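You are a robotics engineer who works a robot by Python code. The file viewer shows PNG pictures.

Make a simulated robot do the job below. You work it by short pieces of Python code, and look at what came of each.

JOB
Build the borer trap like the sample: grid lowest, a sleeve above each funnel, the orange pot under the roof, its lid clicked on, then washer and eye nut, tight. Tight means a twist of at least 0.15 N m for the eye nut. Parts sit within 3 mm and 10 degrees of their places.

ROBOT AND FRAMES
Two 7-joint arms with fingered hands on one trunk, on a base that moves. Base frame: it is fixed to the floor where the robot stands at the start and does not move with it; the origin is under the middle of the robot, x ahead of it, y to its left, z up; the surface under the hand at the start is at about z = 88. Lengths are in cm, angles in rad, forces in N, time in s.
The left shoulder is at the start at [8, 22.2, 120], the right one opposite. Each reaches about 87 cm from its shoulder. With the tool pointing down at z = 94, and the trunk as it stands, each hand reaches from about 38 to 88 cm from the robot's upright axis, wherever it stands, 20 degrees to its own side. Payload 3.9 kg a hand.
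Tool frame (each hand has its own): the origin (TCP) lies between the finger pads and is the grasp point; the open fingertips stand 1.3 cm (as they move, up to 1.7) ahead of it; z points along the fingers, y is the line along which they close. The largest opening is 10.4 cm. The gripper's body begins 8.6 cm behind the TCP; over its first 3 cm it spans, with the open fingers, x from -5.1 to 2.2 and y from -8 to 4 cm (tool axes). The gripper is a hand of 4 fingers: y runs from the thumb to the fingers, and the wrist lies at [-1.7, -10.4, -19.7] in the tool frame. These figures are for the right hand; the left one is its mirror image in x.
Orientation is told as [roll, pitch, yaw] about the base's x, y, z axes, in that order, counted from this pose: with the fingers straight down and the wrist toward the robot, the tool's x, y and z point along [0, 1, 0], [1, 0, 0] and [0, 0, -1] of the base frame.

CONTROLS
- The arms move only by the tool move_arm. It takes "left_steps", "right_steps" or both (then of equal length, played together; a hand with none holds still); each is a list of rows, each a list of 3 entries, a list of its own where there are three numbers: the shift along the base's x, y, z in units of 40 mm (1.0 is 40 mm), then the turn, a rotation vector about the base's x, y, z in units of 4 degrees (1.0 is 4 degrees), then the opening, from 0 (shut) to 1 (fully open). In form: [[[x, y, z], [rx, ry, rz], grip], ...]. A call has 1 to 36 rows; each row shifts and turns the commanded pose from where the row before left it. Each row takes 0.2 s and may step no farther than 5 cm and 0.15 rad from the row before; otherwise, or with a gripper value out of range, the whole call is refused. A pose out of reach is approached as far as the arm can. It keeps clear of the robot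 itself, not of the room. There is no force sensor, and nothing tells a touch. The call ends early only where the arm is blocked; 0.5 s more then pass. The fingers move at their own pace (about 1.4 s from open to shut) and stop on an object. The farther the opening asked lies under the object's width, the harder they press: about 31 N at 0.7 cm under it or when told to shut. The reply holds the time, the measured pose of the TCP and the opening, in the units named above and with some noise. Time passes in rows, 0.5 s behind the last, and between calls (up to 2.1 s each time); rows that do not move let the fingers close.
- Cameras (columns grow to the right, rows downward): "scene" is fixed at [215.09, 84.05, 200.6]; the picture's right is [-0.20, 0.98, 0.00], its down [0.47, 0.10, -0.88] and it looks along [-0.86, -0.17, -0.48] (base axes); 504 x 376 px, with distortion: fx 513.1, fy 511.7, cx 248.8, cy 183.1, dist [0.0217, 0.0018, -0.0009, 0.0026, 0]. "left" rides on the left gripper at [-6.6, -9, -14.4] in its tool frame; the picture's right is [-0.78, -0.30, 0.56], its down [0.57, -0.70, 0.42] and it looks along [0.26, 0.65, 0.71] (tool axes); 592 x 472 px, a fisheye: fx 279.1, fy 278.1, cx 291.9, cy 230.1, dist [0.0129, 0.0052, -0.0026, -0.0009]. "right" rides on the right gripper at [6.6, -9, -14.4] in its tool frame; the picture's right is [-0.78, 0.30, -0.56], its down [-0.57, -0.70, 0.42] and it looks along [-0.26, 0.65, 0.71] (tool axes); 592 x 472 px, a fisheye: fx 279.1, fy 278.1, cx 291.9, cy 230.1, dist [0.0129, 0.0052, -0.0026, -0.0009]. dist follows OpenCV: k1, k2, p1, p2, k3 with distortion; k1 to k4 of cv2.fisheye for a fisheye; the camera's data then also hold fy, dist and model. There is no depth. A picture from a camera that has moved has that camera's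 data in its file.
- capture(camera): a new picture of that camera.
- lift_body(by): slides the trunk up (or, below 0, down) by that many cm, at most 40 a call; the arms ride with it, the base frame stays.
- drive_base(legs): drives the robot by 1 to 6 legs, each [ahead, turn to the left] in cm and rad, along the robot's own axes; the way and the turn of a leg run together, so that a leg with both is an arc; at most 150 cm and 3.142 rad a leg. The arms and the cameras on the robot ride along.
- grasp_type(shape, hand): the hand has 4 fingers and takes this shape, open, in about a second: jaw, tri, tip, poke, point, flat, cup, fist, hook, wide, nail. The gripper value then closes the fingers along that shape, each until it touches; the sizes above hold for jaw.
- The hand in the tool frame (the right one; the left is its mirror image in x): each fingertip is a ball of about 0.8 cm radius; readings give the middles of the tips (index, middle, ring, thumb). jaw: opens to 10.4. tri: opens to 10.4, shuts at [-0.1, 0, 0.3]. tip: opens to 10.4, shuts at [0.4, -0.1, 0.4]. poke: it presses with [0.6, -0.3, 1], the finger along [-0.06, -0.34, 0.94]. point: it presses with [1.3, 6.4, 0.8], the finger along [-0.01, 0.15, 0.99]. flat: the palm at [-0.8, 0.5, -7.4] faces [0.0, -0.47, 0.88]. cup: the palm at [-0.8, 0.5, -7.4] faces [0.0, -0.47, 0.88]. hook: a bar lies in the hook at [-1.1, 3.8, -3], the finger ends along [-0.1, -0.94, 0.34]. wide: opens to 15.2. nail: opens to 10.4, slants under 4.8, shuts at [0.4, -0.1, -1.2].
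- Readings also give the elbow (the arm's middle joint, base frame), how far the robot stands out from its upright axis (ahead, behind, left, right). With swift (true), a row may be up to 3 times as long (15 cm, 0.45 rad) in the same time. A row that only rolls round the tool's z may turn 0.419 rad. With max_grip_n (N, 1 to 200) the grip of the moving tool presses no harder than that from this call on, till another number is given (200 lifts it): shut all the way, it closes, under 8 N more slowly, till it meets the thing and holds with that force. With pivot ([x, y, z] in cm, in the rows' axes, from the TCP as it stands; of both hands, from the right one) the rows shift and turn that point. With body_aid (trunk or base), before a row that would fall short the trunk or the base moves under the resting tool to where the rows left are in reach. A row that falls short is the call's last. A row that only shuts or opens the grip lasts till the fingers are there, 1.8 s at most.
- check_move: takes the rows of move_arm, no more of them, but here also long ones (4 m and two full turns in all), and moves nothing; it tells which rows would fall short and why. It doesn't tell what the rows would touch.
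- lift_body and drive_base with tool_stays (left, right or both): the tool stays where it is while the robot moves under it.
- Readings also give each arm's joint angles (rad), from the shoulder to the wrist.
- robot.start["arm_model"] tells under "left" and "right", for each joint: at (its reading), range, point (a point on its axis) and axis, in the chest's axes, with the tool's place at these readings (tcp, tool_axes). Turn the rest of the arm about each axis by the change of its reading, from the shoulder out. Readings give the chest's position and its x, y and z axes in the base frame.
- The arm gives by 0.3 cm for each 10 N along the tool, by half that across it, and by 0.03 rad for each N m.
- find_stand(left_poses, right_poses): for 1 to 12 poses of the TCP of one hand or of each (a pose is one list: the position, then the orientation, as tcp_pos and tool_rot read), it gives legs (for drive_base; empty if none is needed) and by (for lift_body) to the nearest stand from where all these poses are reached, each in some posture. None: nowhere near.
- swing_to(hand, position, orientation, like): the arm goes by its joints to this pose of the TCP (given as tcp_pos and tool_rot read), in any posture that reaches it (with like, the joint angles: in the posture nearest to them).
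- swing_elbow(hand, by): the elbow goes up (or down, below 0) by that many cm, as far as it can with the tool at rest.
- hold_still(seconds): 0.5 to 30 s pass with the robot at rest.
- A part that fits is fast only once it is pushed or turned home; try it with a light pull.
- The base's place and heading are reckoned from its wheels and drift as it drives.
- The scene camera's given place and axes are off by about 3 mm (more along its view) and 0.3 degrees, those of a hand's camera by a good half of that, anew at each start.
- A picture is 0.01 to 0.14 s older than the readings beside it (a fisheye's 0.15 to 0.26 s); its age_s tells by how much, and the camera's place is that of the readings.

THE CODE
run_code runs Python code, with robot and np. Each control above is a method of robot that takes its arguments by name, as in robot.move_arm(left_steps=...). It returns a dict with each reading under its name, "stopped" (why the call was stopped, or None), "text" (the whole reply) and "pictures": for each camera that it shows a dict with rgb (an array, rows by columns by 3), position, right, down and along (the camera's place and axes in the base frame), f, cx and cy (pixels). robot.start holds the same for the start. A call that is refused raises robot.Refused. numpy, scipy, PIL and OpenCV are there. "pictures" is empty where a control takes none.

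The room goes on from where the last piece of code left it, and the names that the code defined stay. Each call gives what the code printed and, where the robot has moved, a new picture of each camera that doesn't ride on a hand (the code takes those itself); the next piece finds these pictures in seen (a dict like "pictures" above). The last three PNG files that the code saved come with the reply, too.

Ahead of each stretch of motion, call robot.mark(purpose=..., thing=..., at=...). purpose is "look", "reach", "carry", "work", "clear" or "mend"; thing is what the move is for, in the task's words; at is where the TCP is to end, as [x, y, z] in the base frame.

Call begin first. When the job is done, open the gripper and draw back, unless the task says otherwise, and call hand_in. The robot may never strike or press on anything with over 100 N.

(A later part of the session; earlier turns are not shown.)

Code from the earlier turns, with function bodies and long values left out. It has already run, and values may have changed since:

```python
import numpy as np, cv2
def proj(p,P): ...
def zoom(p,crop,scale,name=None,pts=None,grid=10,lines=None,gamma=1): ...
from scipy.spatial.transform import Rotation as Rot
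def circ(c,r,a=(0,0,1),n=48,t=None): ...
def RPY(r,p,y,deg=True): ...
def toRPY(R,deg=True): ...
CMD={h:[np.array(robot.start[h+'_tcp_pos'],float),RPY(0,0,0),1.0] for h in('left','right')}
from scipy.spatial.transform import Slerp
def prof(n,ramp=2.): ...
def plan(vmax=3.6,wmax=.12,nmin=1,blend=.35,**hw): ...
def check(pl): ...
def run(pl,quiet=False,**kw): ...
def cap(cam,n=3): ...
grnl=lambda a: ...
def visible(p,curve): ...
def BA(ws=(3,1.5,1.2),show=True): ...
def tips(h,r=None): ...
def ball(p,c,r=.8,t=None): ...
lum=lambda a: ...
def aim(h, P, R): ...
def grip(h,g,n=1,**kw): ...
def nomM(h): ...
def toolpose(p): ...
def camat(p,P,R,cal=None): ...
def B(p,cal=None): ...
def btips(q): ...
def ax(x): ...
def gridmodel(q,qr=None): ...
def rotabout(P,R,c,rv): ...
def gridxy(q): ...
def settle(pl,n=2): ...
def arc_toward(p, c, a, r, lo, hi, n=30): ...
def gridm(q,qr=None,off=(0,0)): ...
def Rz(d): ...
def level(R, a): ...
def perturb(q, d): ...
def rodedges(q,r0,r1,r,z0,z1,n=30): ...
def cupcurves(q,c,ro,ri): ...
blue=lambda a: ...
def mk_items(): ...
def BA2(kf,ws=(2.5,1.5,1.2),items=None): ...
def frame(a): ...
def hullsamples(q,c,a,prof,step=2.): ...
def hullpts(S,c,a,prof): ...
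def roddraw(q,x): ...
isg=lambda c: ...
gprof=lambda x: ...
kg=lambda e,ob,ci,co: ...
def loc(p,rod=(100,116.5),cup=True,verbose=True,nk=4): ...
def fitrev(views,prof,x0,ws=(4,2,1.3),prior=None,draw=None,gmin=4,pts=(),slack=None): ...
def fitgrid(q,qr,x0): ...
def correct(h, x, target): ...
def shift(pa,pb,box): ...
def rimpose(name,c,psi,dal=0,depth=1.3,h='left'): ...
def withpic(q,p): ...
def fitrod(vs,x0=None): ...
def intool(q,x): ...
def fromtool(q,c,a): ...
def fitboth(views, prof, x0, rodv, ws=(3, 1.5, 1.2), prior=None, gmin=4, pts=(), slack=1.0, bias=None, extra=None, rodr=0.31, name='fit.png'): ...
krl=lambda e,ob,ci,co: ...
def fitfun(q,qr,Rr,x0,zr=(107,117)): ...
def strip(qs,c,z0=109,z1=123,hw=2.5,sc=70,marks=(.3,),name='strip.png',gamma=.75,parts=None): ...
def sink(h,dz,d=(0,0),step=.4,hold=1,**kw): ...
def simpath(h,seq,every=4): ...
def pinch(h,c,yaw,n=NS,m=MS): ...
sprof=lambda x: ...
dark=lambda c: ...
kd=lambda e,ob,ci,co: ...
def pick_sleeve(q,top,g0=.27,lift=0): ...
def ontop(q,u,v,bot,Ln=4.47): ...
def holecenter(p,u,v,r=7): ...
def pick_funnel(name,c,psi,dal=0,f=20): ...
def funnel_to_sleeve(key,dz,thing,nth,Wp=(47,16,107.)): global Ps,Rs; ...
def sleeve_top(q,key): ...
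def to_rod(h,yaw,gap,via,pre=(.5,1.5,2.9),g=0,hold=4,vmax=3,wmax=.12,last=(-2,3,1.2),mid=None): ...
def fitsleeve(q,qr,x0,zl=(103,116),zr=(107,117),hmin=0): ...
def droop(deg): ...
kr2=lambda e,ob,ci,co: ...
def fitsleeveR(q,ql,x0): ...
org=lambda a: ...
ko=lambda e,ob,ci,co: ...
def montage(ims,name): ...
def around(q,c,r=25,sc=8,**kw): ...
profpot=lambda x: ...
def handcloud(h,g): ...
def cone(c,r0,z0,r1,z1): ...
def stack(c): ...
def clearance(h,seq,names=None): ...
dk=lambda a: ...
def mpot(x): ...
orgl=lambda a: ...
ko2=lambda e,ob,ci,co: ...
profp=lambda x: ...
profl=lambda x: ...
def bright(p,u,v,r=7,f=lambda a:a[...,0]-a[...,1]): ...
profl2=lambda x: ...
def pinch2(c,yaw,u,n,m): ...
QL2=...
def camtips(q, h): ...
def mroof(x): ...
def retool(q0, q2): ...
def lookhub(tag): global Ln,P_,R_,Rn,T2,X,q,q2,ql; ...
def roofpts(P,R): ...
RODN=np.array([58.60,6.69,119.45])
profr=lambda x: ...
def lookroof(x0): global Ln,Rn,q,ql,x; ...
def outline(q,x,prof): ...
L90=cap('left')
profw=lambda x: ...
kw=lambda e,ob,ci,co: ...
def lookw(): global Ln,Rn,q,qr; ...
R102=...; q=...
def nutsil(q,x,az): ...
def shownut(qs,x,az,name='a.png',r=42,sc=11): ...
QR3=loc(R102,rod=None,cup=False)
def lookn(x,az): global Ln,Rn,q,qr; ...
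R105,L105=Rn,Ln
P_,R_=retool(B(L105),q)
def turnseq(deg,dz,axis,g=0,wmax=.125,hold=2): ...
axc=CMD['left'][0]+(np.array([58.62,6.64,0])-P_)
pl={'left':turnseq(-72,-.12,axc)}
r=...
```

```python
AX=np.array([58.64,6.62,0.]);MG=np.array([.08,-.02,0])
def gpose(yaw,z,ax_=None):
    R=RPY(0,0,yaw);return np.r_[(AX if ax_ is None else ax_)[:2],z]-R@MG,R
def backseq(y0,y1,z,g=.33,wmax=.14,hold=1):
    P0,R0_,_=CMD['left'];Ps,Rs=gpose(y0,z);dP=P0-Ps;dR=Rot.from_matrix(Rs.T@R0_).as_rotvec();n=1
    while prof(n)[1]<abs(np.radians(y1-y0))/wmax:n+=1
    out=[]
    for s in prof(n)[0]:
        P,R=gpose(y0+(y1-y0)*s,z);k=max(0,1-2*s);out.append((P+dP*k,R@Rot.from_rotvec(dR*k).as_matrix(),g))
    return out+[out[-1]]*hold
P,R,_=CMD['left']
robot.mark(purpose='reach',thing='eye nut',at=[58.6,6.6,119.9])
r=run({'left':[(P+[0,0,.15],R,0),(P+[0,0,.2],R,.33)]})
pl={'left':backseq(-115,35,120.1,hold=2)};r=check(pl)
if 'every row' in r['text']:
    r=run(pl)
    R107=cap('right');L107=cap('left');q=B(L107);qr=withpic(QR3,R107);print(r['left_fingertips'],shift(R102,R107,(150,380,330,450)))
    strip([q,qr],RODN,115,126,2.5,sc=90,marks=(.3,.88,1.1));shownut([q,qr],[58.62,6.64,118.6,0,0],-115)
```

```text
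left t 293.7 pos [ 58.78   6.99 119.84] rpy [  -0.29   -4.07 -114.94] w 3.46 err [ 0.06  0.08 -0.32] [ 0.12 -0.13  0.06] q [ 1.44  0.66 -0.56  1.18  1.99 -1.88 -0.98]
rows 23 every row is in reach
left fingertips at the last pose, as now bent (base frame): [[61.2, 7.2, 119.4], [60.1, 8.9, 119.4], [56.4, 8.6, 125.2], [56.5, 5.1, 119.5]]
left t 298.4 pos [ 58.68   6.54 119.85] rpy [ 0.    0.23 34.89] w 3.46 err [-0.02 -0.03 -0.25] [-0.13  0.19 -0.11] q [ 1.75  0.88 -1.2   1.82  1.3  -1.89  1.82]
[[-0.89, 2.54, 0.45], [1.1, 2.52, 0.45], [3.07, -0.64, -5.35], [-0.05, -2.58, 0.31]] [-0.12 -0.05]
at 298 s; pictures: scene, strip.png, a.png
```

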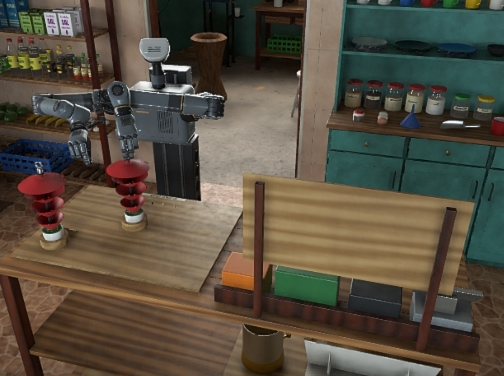

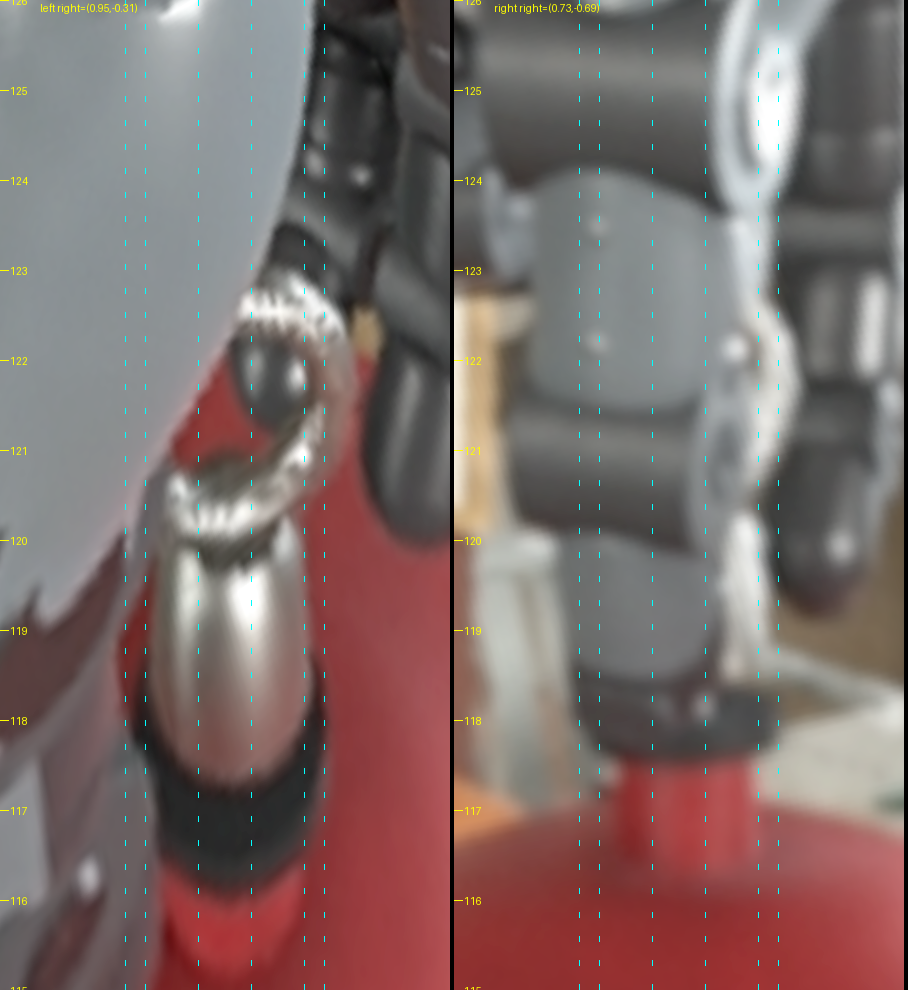

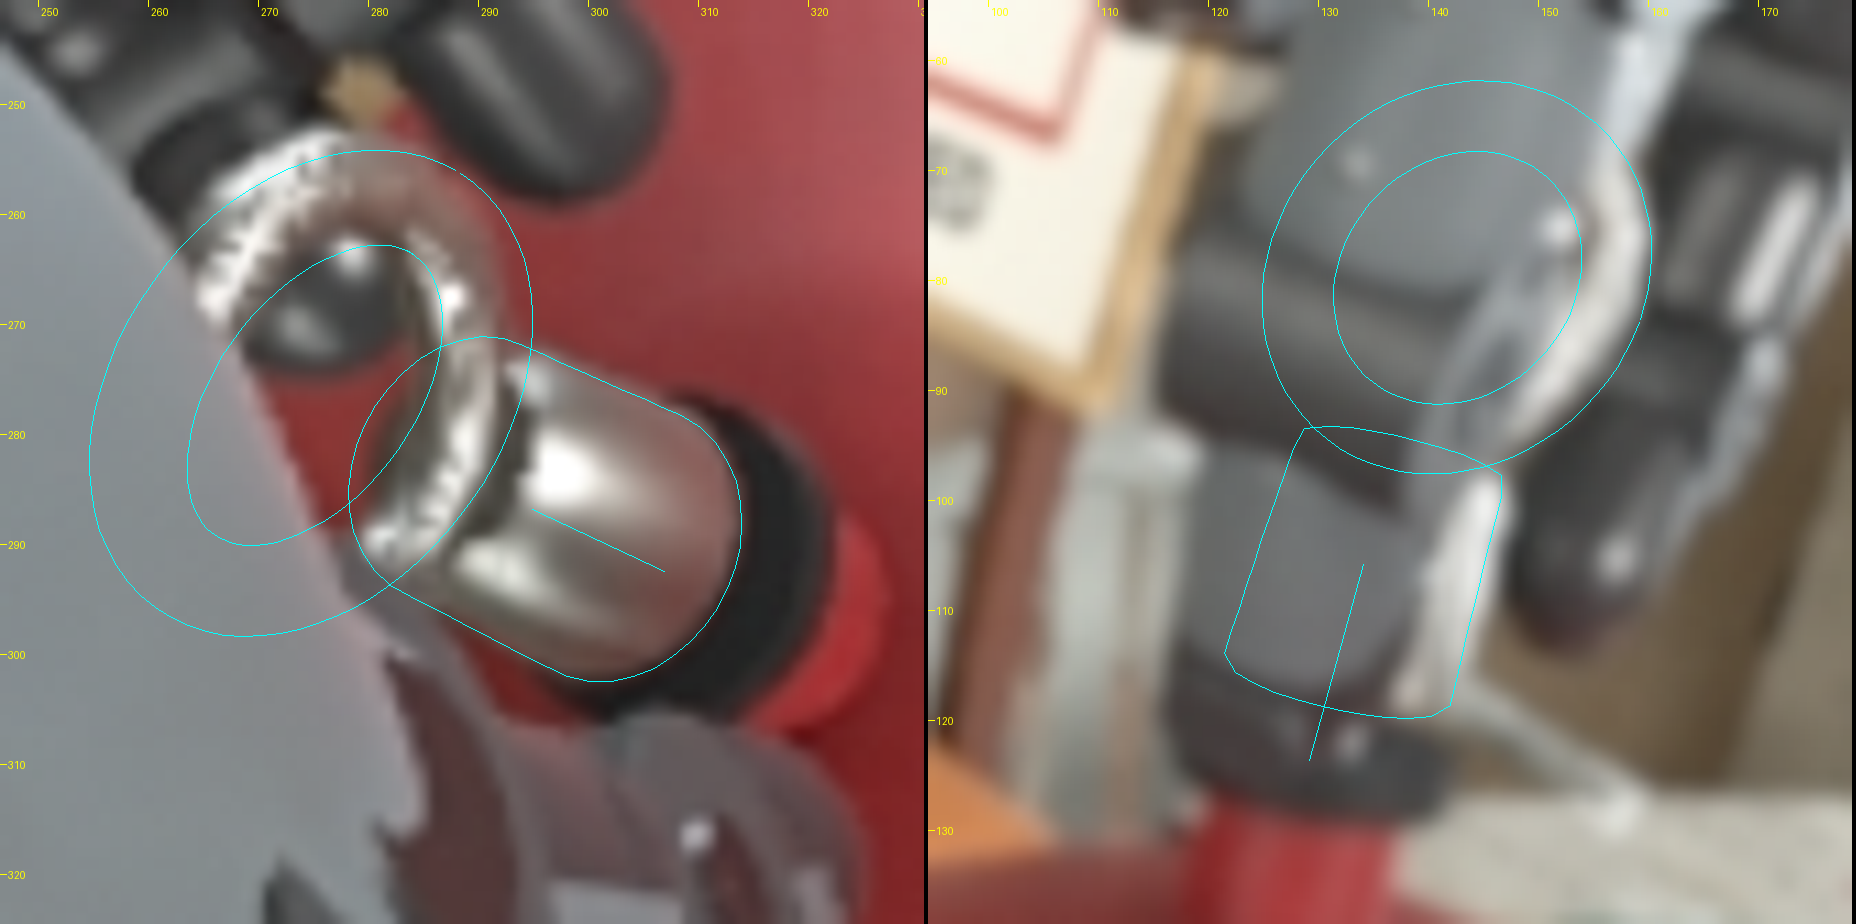

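```python
robot.mark(purpose='work',thing='eye nut',at=[58.6,6.7,119.7])
r=grip('left',0,4,max_grip_n=9);print(r['left_fingertips'])
L108=cap('left');R108=cap('right')
P,R,_=CMD['left'];axc=P+R@MG
sq=turnseq(-150,-.1,axc,wmax=.135);sq=[(p-[0,0,min(.15,.06*(i+1))],R_,g) for i,(p,R_,g) in enumerate(sq)]
pl={'left':sq};r=check(pl)
if 'every row' in r['text']:
    r=run(pl)
    R109=cap('right');L109=cap('left');q=B(L109);qr=withpic(QR3,R109);print(r['left_fingertips'],shift(R102,R109,(150,380,330,450)))
    strip([withpic(QR3,R108),qr,q],RODN,115,126,2.5,sc=90,marks=(.3,.88,1.1))
    montage([zoom(k,(250,235,335,320),10,gamma=.8) for k in(L108,L109)],'a.png')
    montage([zoom(withpic(QR3,k),(40,200,190,390),5,gamma=.7) for k in(R107,R109)],'b.png')
```

```text
left t 300.5 pos [ 58.69   6.55 119.77] rpy [-0.06  0.29 34.78] w 1.02 err [-0.01 -0.02 -0.33] [-0.21  0.2  -0.22] q [ 1.75  0.88 -1.2   1.82  1.3  -1.89  1.82]
[[-0.72, 1.25, 0.4], [1.12, 1.16, 0.36], [3.02, -0.71, -5.97], [0.02, -1.32, 0.31]]
rows 24 every row is in reach
left fingertips at the last pose, as now bent (base frame): [[57.3, 5.9, 119.2], [59.0, 5.1, 119.2], [61.5, 6.0, 125.5], [59.1, 7.8, 119.3]]
left t 305.5 pos [ 58.4    6.59 119.73] rpy [   0.06   -0.06 -115.39] w 0.89 err [-0.16 -0.05 -0.12] [-0.08 -0.03 -0.39] q [ 1.56  0.76 -0.83  1.2   2.14 -1.77 -1.03]
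[[-0.77, 1.06, 0.4], [1.14, 1.14, 0.27], [2.96, -0.39, -6.52], [0.02, -1.32, 0.31]] [-0.04 -0.2 ]
at 306 s; pictures: scene, strip.png, a.png, b.png
```

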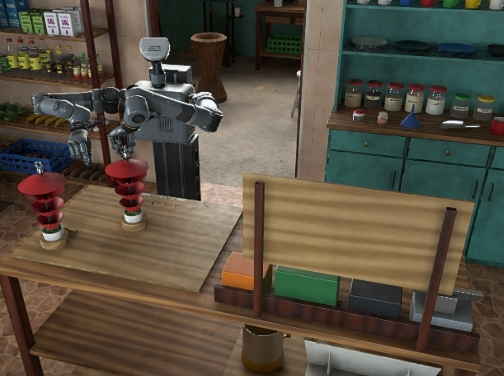

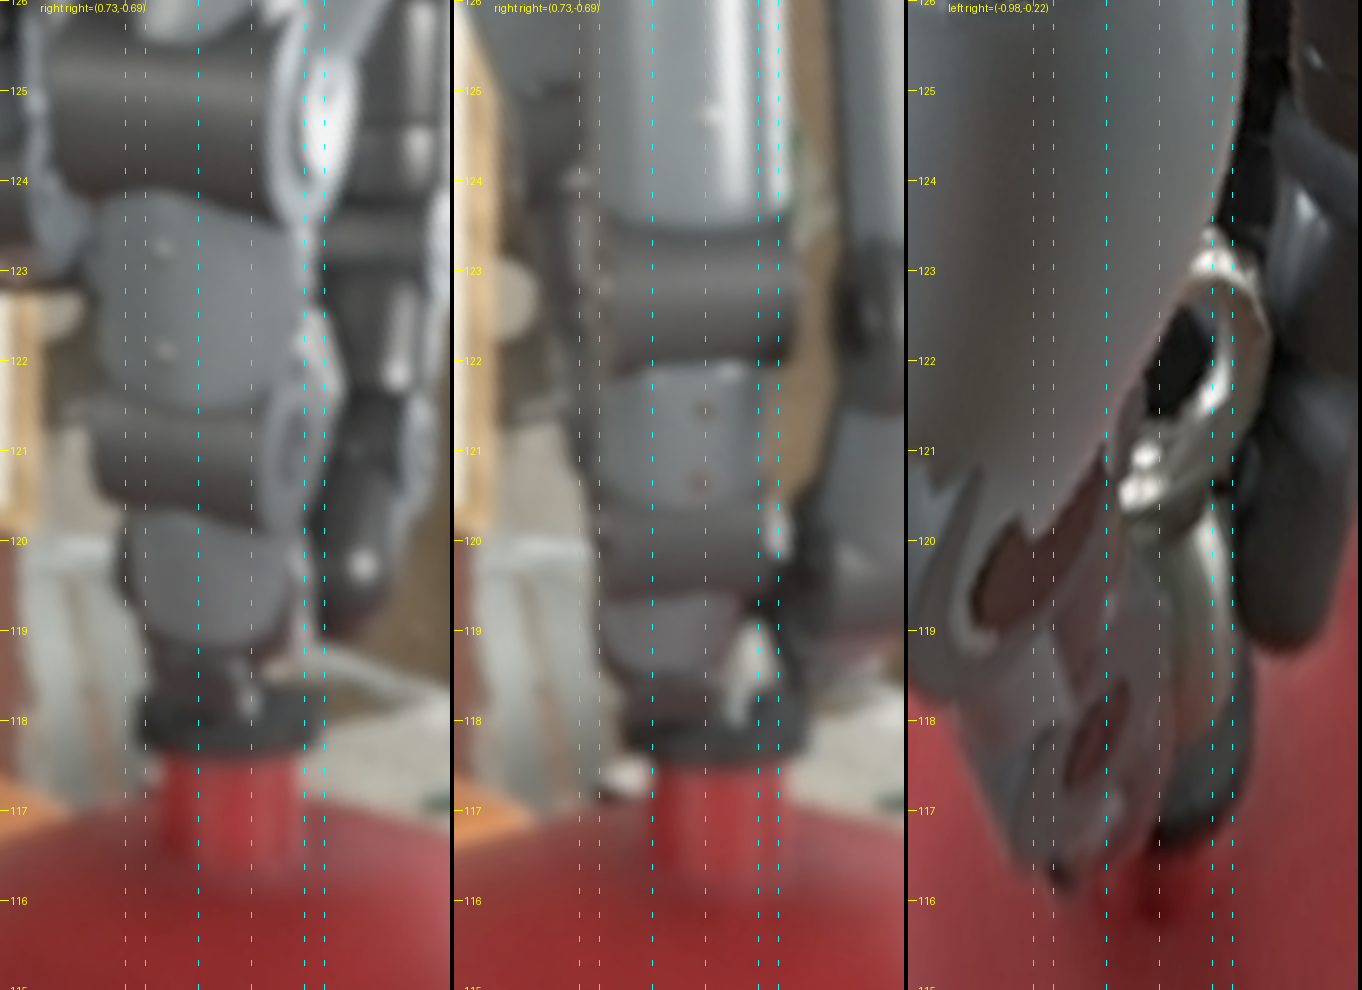

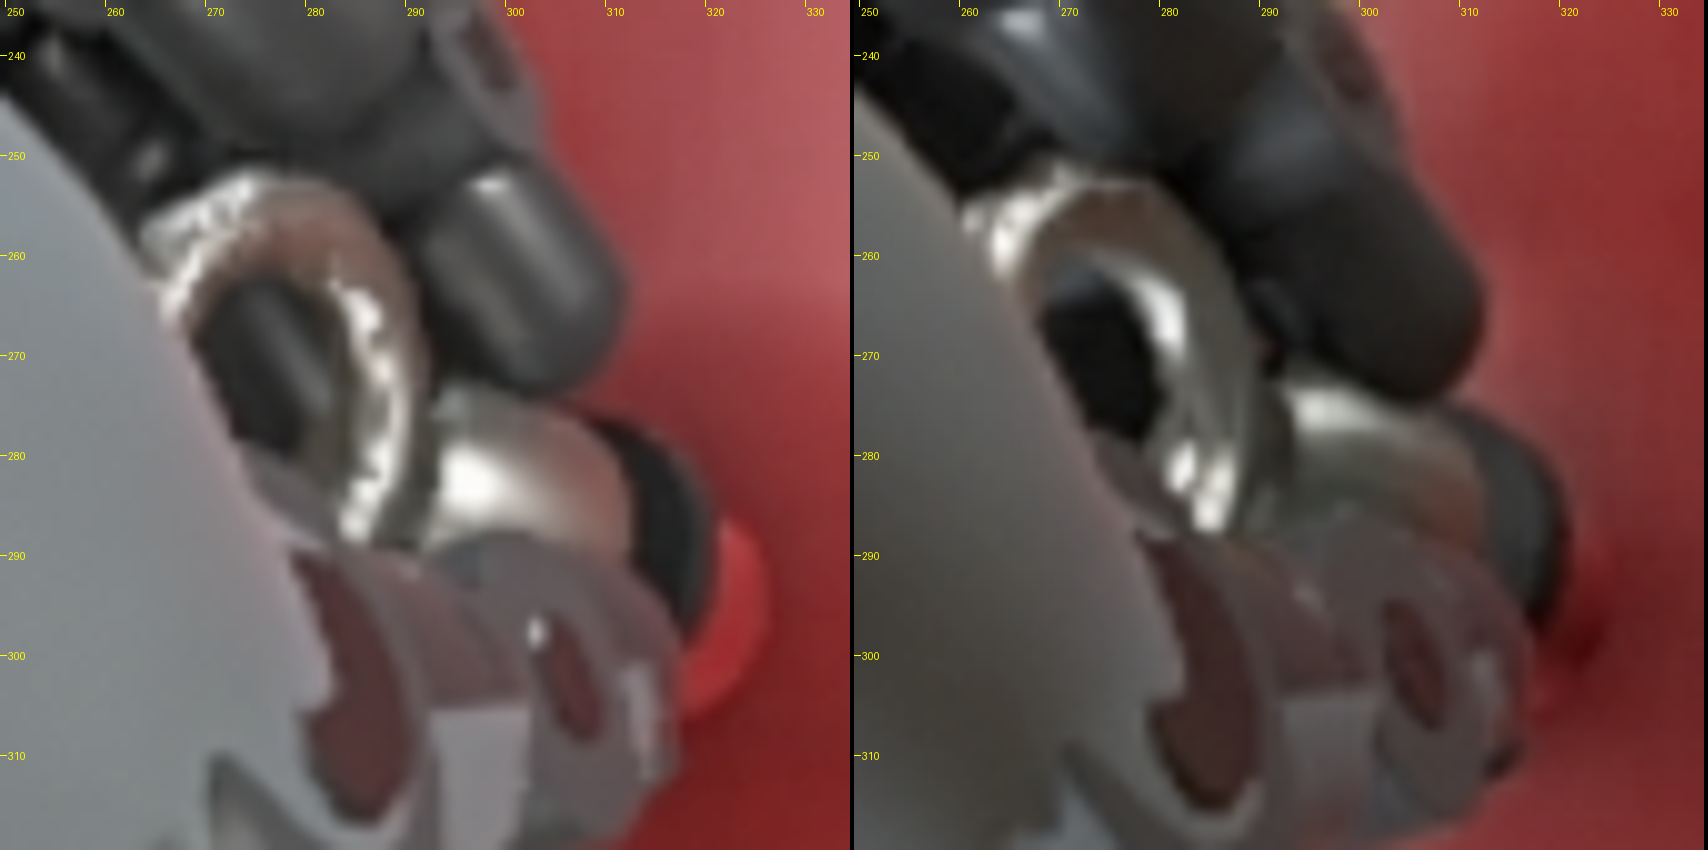

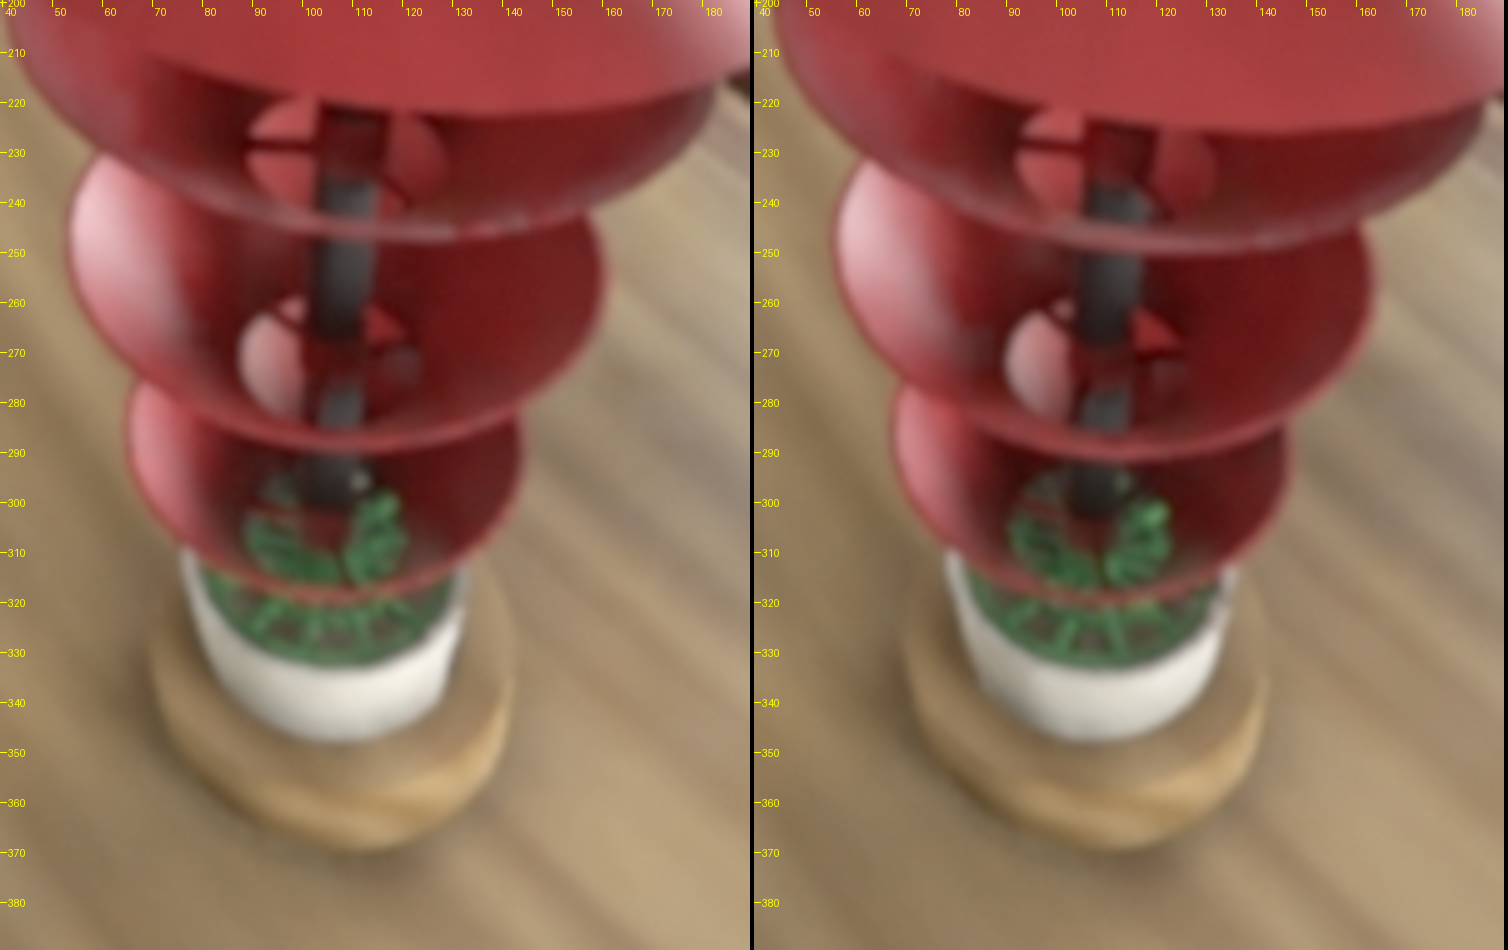

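```python
def caps(pts,rs,n=6):
    o=[]
    for a,b,ra,rb in zip(pts[:-1],pts[1:],rs[:-1],rs[1:]):
        for t in np.linspace(0,1,n):o.append(np.r_[np.array(a)*(1-t)+np.array(b)*t,ra*(1-t)+rb*t])
    return np.array(o)
def handtip(g):
    w=.85+5.1*g
    H={'itip':np.array([[1.15,w,.35,.75]]),'ttip':np.array([[0,-w,.15,.85]]),
       'index':caps([(1.15,w+.7,-1.5),(1.15,min(w+1.6,6),-4),(1.15,3.2,-8.3)],[.85,.9,1.1]),
       'thumb':caps([(0,-w-.5,-1.8),(0,-5.5,-5),(0,-3.5,-10)],[.95,1.4,2.0]),
       'mid':caps([(-1.05,-.3,-4.2),(-1.05,.6,-2.8),(-1.05,3.2,-3.6),(-1.05,3.2,-8.3)],[.75,.8,.9,1.1]),
       'ring':caps([(-3,-.65,-5.4),(-3,.3,-3.7),(-3.1,3,-3.9),(-3.4,3.2,-8.3)],[.75,.8,.9,1.1]),
       'palm':np.array([(x,y,-8.9+.5*min(y,0),1.5) for x in(-3.6,-1.5,.7) for y in(-4,-2,0,2.5)]+[(x,y,-13,1.5) for x in(-3.6,-1.5,.7) for y in(-6.5,-3,0,2.5)]),
       'wrist':np.array([(-1.7,-10.4,-19.7,4.6),(-1.7,-7,-15,4)]),'cam':np.array([(6.6,-9,-14.4,2.8)])}
    return H
def dist2d(X):
    r=np.hypot(X[:,0]-AX[0],X[:,1]-AX[1]);z=X[:,2];p=np.c_[r,z]
    def poly(V):
        d=[]
        for a,b in zip(V[:-1],V[1:]):
            a=np.array(a);b=np.array(b);t=np.clip((p-a)@(b-a)/((b-a)@(b-a)),0,1);d.append(np.linalg.norm(p-a-t[:,None]*(b-a),axis=1))
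        return np.min(d,0)
    return {'cup':poly([(3.6,91.7),(3.82,95.1),(0,95.1)])*np.where((r<3.7)&(z<95.1),-1,1),'base':poly([(3.6,91.7),(5.5,91.7),(5.5,89.1),(60,89.1)]),
            'fun':np.min([poly([(2,96.),(4.8,99.65)]),poly([(2,101.7),(5.8,105.4)]),poly([(2,107.4),(6.8,111.1)]),poly([(8,114.1),(1.9,116.6)])],0)}
def hc_(P,R,g):
    o={}
    for k,H in handtip(g).items():
        for ob,d in dist2d(P+H[:,:3]@R.T).items():
            v=(d-H[:,3]).min()
            if v<2.2:o[k+'-'+ob]=round(float(v),1)
    return o
def cuppose(roll,short,yaw=-3,z0=93.5,tw=0):
    R=Rz(yaw)@RPY(roll,0,0)@Rz(tw);return np.r_[AX[:2],z0]+Rz(yaw)@np.array([0,-short,0])-R@np.array([.57,0,.25]),R
for roll in(45,52,60):
    for short in(1.2,1.8):
        for tw in(0,7):
            P,R=cuppose(roll,short,tw=tw);T=P+np.array([[1.15,4.2,.35],[0,-4.2,.15]])@R.T
            print(roll,short,tw,(T-np.r_[AX[:2],0]).round(1).tolist(),hc_(P,R,.72))
print(proj(QR3,np.r_[AX[:2],93.5]))
strip([QL2,withpic(QL2,L90)],AX,88,101,6.5,sc=60,marks=(3.5,3.8,5.5))
```

```text
45 1.2 0 [[4.2, -0.9, 93.8], [-4.3, -1.5, 93.2]] {'itip-cup': 0.1, 'itip-base': 1.4, 'ttip-cup': 0.3, 'ttip-base': 0.6, 'index-cup': 0.9, 'index-fun': 1.4, 'thumb-cup': 1.1, 'thumb-base': 1.9, 'thumb-fun': 2.1, 'mid-cup': -0.0, 'mid-base': 2.0, 'mid-fun': 2.1, 'ring-cup': 2.0, 'ring-base': 1.5, 'palm-fun': 1.3}
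45 1.2 7 [[4.2, -1.3, 93.5], [-4.3, -1.1, 93.5]] {'itip-cup': 0.2, 'itip-base': 1.0, 'ttip-cup': 0.2, 'ttip-base': 1.0, 'index-cup': 1.2, 'index-base': 2.2, 'index-fun': 1.8, 'thumb-cup': 0.9, 'thumb-fun': 1.6, 'mid-cup': -0.0, 'mid-base': 2.0, 'mid-fun': 2.2, 'ring-cup': 2.0, 'ring-base': 1.5, 'palm-fun': 1.3, 'cam-fun': 1.5}
45 1.8 0 [[4.1, -1.5, 93.8], [-4.3, -2.1, 93.2]] {'itip-cup': 0.2, 'itip-base': 1.4, 'ttip-cup': 0.5, 'ttip-base': 0.6, 'index-cup': 1.2, 'index-fun': 1.9, 'thumb-cup': 1.5, 'thumb-base': 2.0, 'mid-cup': 0.6, 'mid-base': 2.0, 'ring-base': 1.8, 'palm-fun': 1.9}
45 1.8 7 [[4.1, -1.9, 93.5], [-4.3, -1.7, 93.5]] {'itip-cup': 0.4, 'itip-base': 1.0, 'ttip-cup': 0.4, 'ttip-base': 1.0, 'index-cup': 1.4, 'thumb-cup': 1.2, 'thumb-fun': 2.1, 'mid-cup': 0.6, 'mid-base': 2.0, 'ring-base': 1.8, 'palm-fun': 1.9, 'cam-fun': 1.9}
52 1.2 0 [[4.2, -1.0, 93.9], [-4.3, -1.4, 93.1]] {'itip-cup': 0.1, 'itip-base': 1.4, 'ttip-cup': 0.3, 'ttip-base': 0.6, 'index-cup': 1.0, 'index-fun': 2.1, 'thumb-cup': 1.2, 'thumb-base': 1.7, 'mid-cup': 0.1, 'mid-base': 1.6, 'ring-cup': 2.0, 'ring-base': 0.9, 'palm-fun': 2.1}
52 1.2 7 [[4.2, -1.3, 93.5], [-4.3, -1.1, 93.5]] {'itip-cup': 0.2, 'itip-base': 1.0, 'ttip-cup': 0.2, 'ttip-base': 1.0, 'index-cup': 1.2, 'index-base': 2.0, 'thumb-cup': 1.0, 'thumb-base': 2.2, 'mid-cup': 0.1, 'mid-base': 1.6, 'ring-cup': 2.0, 'ring-base': 0.9, 'palm-fun': 2.1}
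52 1.8 0 [[4.1, -1.6, 93.9], [-4.3, -2.0, 93.1]] {'itip-cup': 0.2, 'itip-base': 1.4, 'ttip-cup': 0.5, 'ttip-base': 0.6, 'index-cup': 1.3, 'thumb-cup': 1.6, 'thumb-base': 1.8, 'mid-cup': 0.7, 'mid-base': 1.6, 'ring-base': 1.4}
52 1.8 7 [[4.1, -1.9, 93.5], [-4.3, -1.7, 93.5]] {'itip-cup': 0.4, 'itip-base': 1.0, 'ttip-cup': 0.4, 'ttip-base': 1.0, 'index-cup': 1.5, 'index-base': 2.1, 'thumb-cup': 1.3, 'mid-cup': 0.7, 'mid-base': 1.6, 'ring-base': 1.3}
60 1.2 0 [[4.2, -1.0, 94.0], [-4.3, -1.3, 93.1]] {'itip-cup': 0.1, 'itip-base': 1.5, 'ttip-cup': 0.2, 'ttip-base': 0.5, 'index-cup': 1.1, 'thumb-cup': 1.3, 'thumb-base': 1.4, 'mid-cup': 0.2, 'mid-base': 1.1, 'ring-cup': 2.0, 'ring-base': 0.3}
60 1.2 7 [[4.2, -1.3, 93.5], [-4.3, -1.1, 93.5]] {'itip-cup': 0.2, 'itip-base': 1.0, 'ttip-cup': 0.2, 'ttip-base': 1.0, 'index-cup': 1.3, 'index-base': 1.8, 'thumb-cup': 1.1, 'thumb-base': 1.9, 'mid-cup': 0.2, 'mid-base': 1.1, 'ring-cup': 2.0, 'ring-base': 0.3}
60 1.8 0 [[4.1, -1.6, 94.0], [-4.3, -1.9, 93.1]] {'itip-cup': 0.2, 'itip-base': 1.5, 'ttip-cup': 0.5, 'ttip-base': 0.5, 'index-cup': 1.4, 'thumb-cup': 1.6, 'thumb-base': 1.5, 'mid-cup': 0.8, 'mid-base': 1.1, 'ring-base': 0.9}
60 1.8 7 [[4.1, -1.9, 93.5], [-4.3, -1.7, 93.5]] {'itip-cup': 0.4, 'itip-base': 1.0, 'ttip-cup': 0.4, 'ttip-base': 1.0, 'index-cup': 1.6, 'index-base': 1.9, 'thumb-cup': 1.4, 'thumb-base': 2.0, 'mid-cup': 0.8, 'mid-base': 1.1, 'ring-base': 0.9}
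[105.8  318.71]
at 306 s; pictures: strip.png
```

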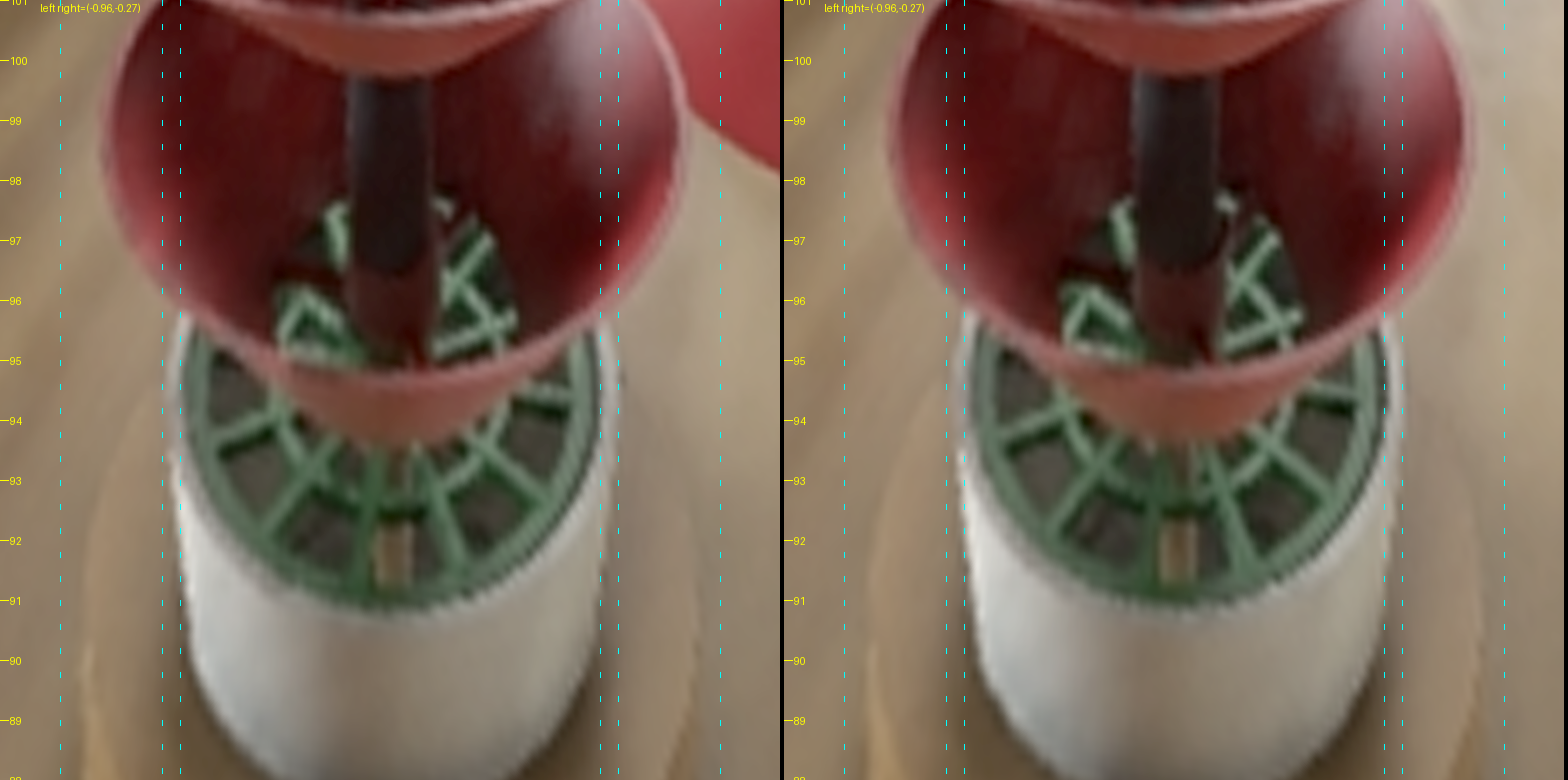

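```python
Pc,Rc=cuppose(52,1.6,yaw=-3,z0=93.65,tw=7);print(Pc,toRPY(Rc))
P,R,_=CMD['left']
sv=list(CMD['left']);CMD['left']=[P+[0,0,.15],R,.33]
lb=backseq(-115,35,120.0,hold=2);CMD['left']=sv
rp=plan(vmax=2.2,blend=.5,nmin=len(lb)-3,right=[([58.3,-10,104],Slerp([0,1],Rot.from_matrix([CMD['right'][1],Rc]))(.8).as_matrix(),.7),(Pc+[-.2,-6.5,2.6],Rc,.92),(Pc+[0,-2,.4],Rc,.92),(Pc,Rc,.92)])['right']
rp=rp+[rp[-1]]*(len(lb)-len(rp));print(len(rp),len(lb))
mins={}
for P_,R_,g in rp:
    for k,v in hc_(P_,R_,g).items():mins[k]=min(mins.get(k,9),v)
print(mins);clearance('right',rp,['sample','label']);simpath('right',rp)
CMD['left']=[P+[0,0,.15],R,.33];rr=check({'right':rp});CMD['left']=sv
```

```text
[58.46  4.48 93.36] [51.79  5.51 -7.32]
23 23
{'itip-cup': 1.3, 'itip-base': 1.1, 'ttip-cup': 1.2, 'ttip-base': 1.3, 'mid-cup': 0.5, 'mid-base': 1.7, 'ring-base': 1.3, 'thumb-cup': 2.0}
right 23 {'sample': (np.float64(5.5), 3), 'label': (np.float64(9.2), 14)}
0 [ 0.98  1.38 -0.67  2.05 -2.03  0.83 -2.19] 0.0 0.46 elb [ 23. -48. 122.] wr [ 42. -20. 126.]
4 [ 0.84  1.35 -0.68  1.97 -1.91  0.71 -2.09] 0.0 0.54 elb [ 22. -48. 119.] wr [ 44. -22. 121.]
8 [ 0.72  1.26 -0.71  1.87 -1.8   0.61 -2.04] 0.0 0.64 elb [ 22. -47. 115.] wr [ 46. -23. 115.]
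12 [ 0.7   1.09 -0.77  1.82 -1.97  0.6  -1.89] 0.0 0.69 elb [ 24. -45. 111.] wr [ 47. -19. 110.]
16 [ 0.7   0.9  -0.81  1.75 -2.17  0.62 -1.76] 0.0 0.69 elb [ 26. -41. 107.] wr [ 47. -14. 106.]
20 [ 0.72  0.79 -0.83  1.71 -2.28  0.65 -1.69] 0.0 0.58 elb [ 27. -39. 106.] wr [ 47. -11. 105.]
22 [ 0.72  0.79 -0.83  1.71 -2.28  0.65 -1.69] 0.0 0.58 elb [ 27. -39. 106.] wr [ 47. -11. 105.]
rows 23 every row is in reach
right fingertips at the last pose, as now bent (base frame): [[60.8, 5.0, 93.6], [57.6, 0.3, 95.3], [57.0, -1.6, 94.4], [56.0, 5.0, 93.4]]
at 306 s; pictures: scene
```

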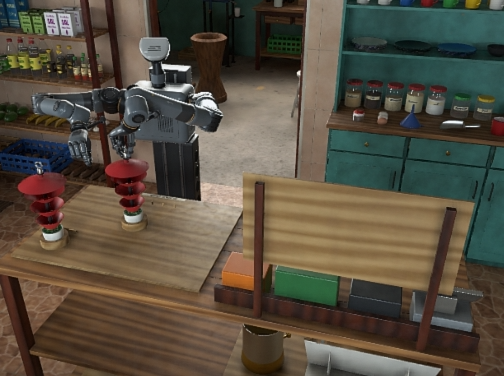

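```python
robot.mark(purpose='reach',thing='eye nut and the cup under it',at=[float(v) for v in Pc])
r=run({'left':[(P+[0,0,.15],R,.33)]})
R110=cap('right')
rp=[(p+[0,-.15*i/(len(rp)-1),0],R_,g) for i,(p,R_,g) in enumerate(rp)]
r=run({'left':lb,'right':rp})
R111=cap('right');L111=cap('left');q=B(L111);qr=B(R111);T=btips(qr);print(r['right_fingertips'],T-np.r_[AX[:2],0])
strip([withpic(QR3,R110),B(L107),q],RODN,115,126,2.5,sc=90,marks=(.3,.88,1.1))
zoom(qr,(100,60,480,440),3,'a.png',lines=[circ(np.r_[AX[:2],95.05],3.82),circ(np.r_[AX[:2],91.7],3.6),circ(np.r_[AX[:2],91.7],5.5),circ(np.r_[AX[:2],99.65],4.8)]+[ball(qr,t) for t in T[[0,1,3]]],gamma=.8,grid=20)
montage([zoom(k,(250,235,335,320),10,gamma=.8) for k in(L107,L111)],'b.png')
```

```text
left t 306.2 pos [ 58.5    6.71 119.69] rpy [   0.      0.17 -115.22] w 1.08 err [-0.06  0.07 -0.31] [ 0.16 -0.07 -0.22] q [ 1.56  0.77 -0.83  1.2   2.14 -1.77 -1.03]
left t 311.4 pos [ 58.57   6.63 119.82] rpy [-0.06  0.06 34.95] w 3.38 err [-0.13  0.06 -0.18] [-0.08  0.01 -0.05] q [ 1.82  0.91 -1.3   1.83  1.35 -1.82  1.84]
right t 311.4 pos [58.4   4.31 93.42] rpy [51.8   5.61 -7.22] w 9.37 err [-0.06 -0.02  0.06] [0.02 0.1  0.1 ] q [ 0.74  0.82 -0.86  1.71 -2.26  0.63 -1.68]
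[[1.13, 5.5, 0.36], [-1.14, -0.37, -4.49], [-3.04, -0.7, -5.35], [-0.05, -5.67, 0.21]] [[ 5.37 -2.04 93.55]
 [-0.97 -6.5  95.33]
 [-1.62 -8.28 94.41]
 [-5.85 -1.48 93.81]]
at 311 s; pictures: scene, strip.png, a.png, b.png
```

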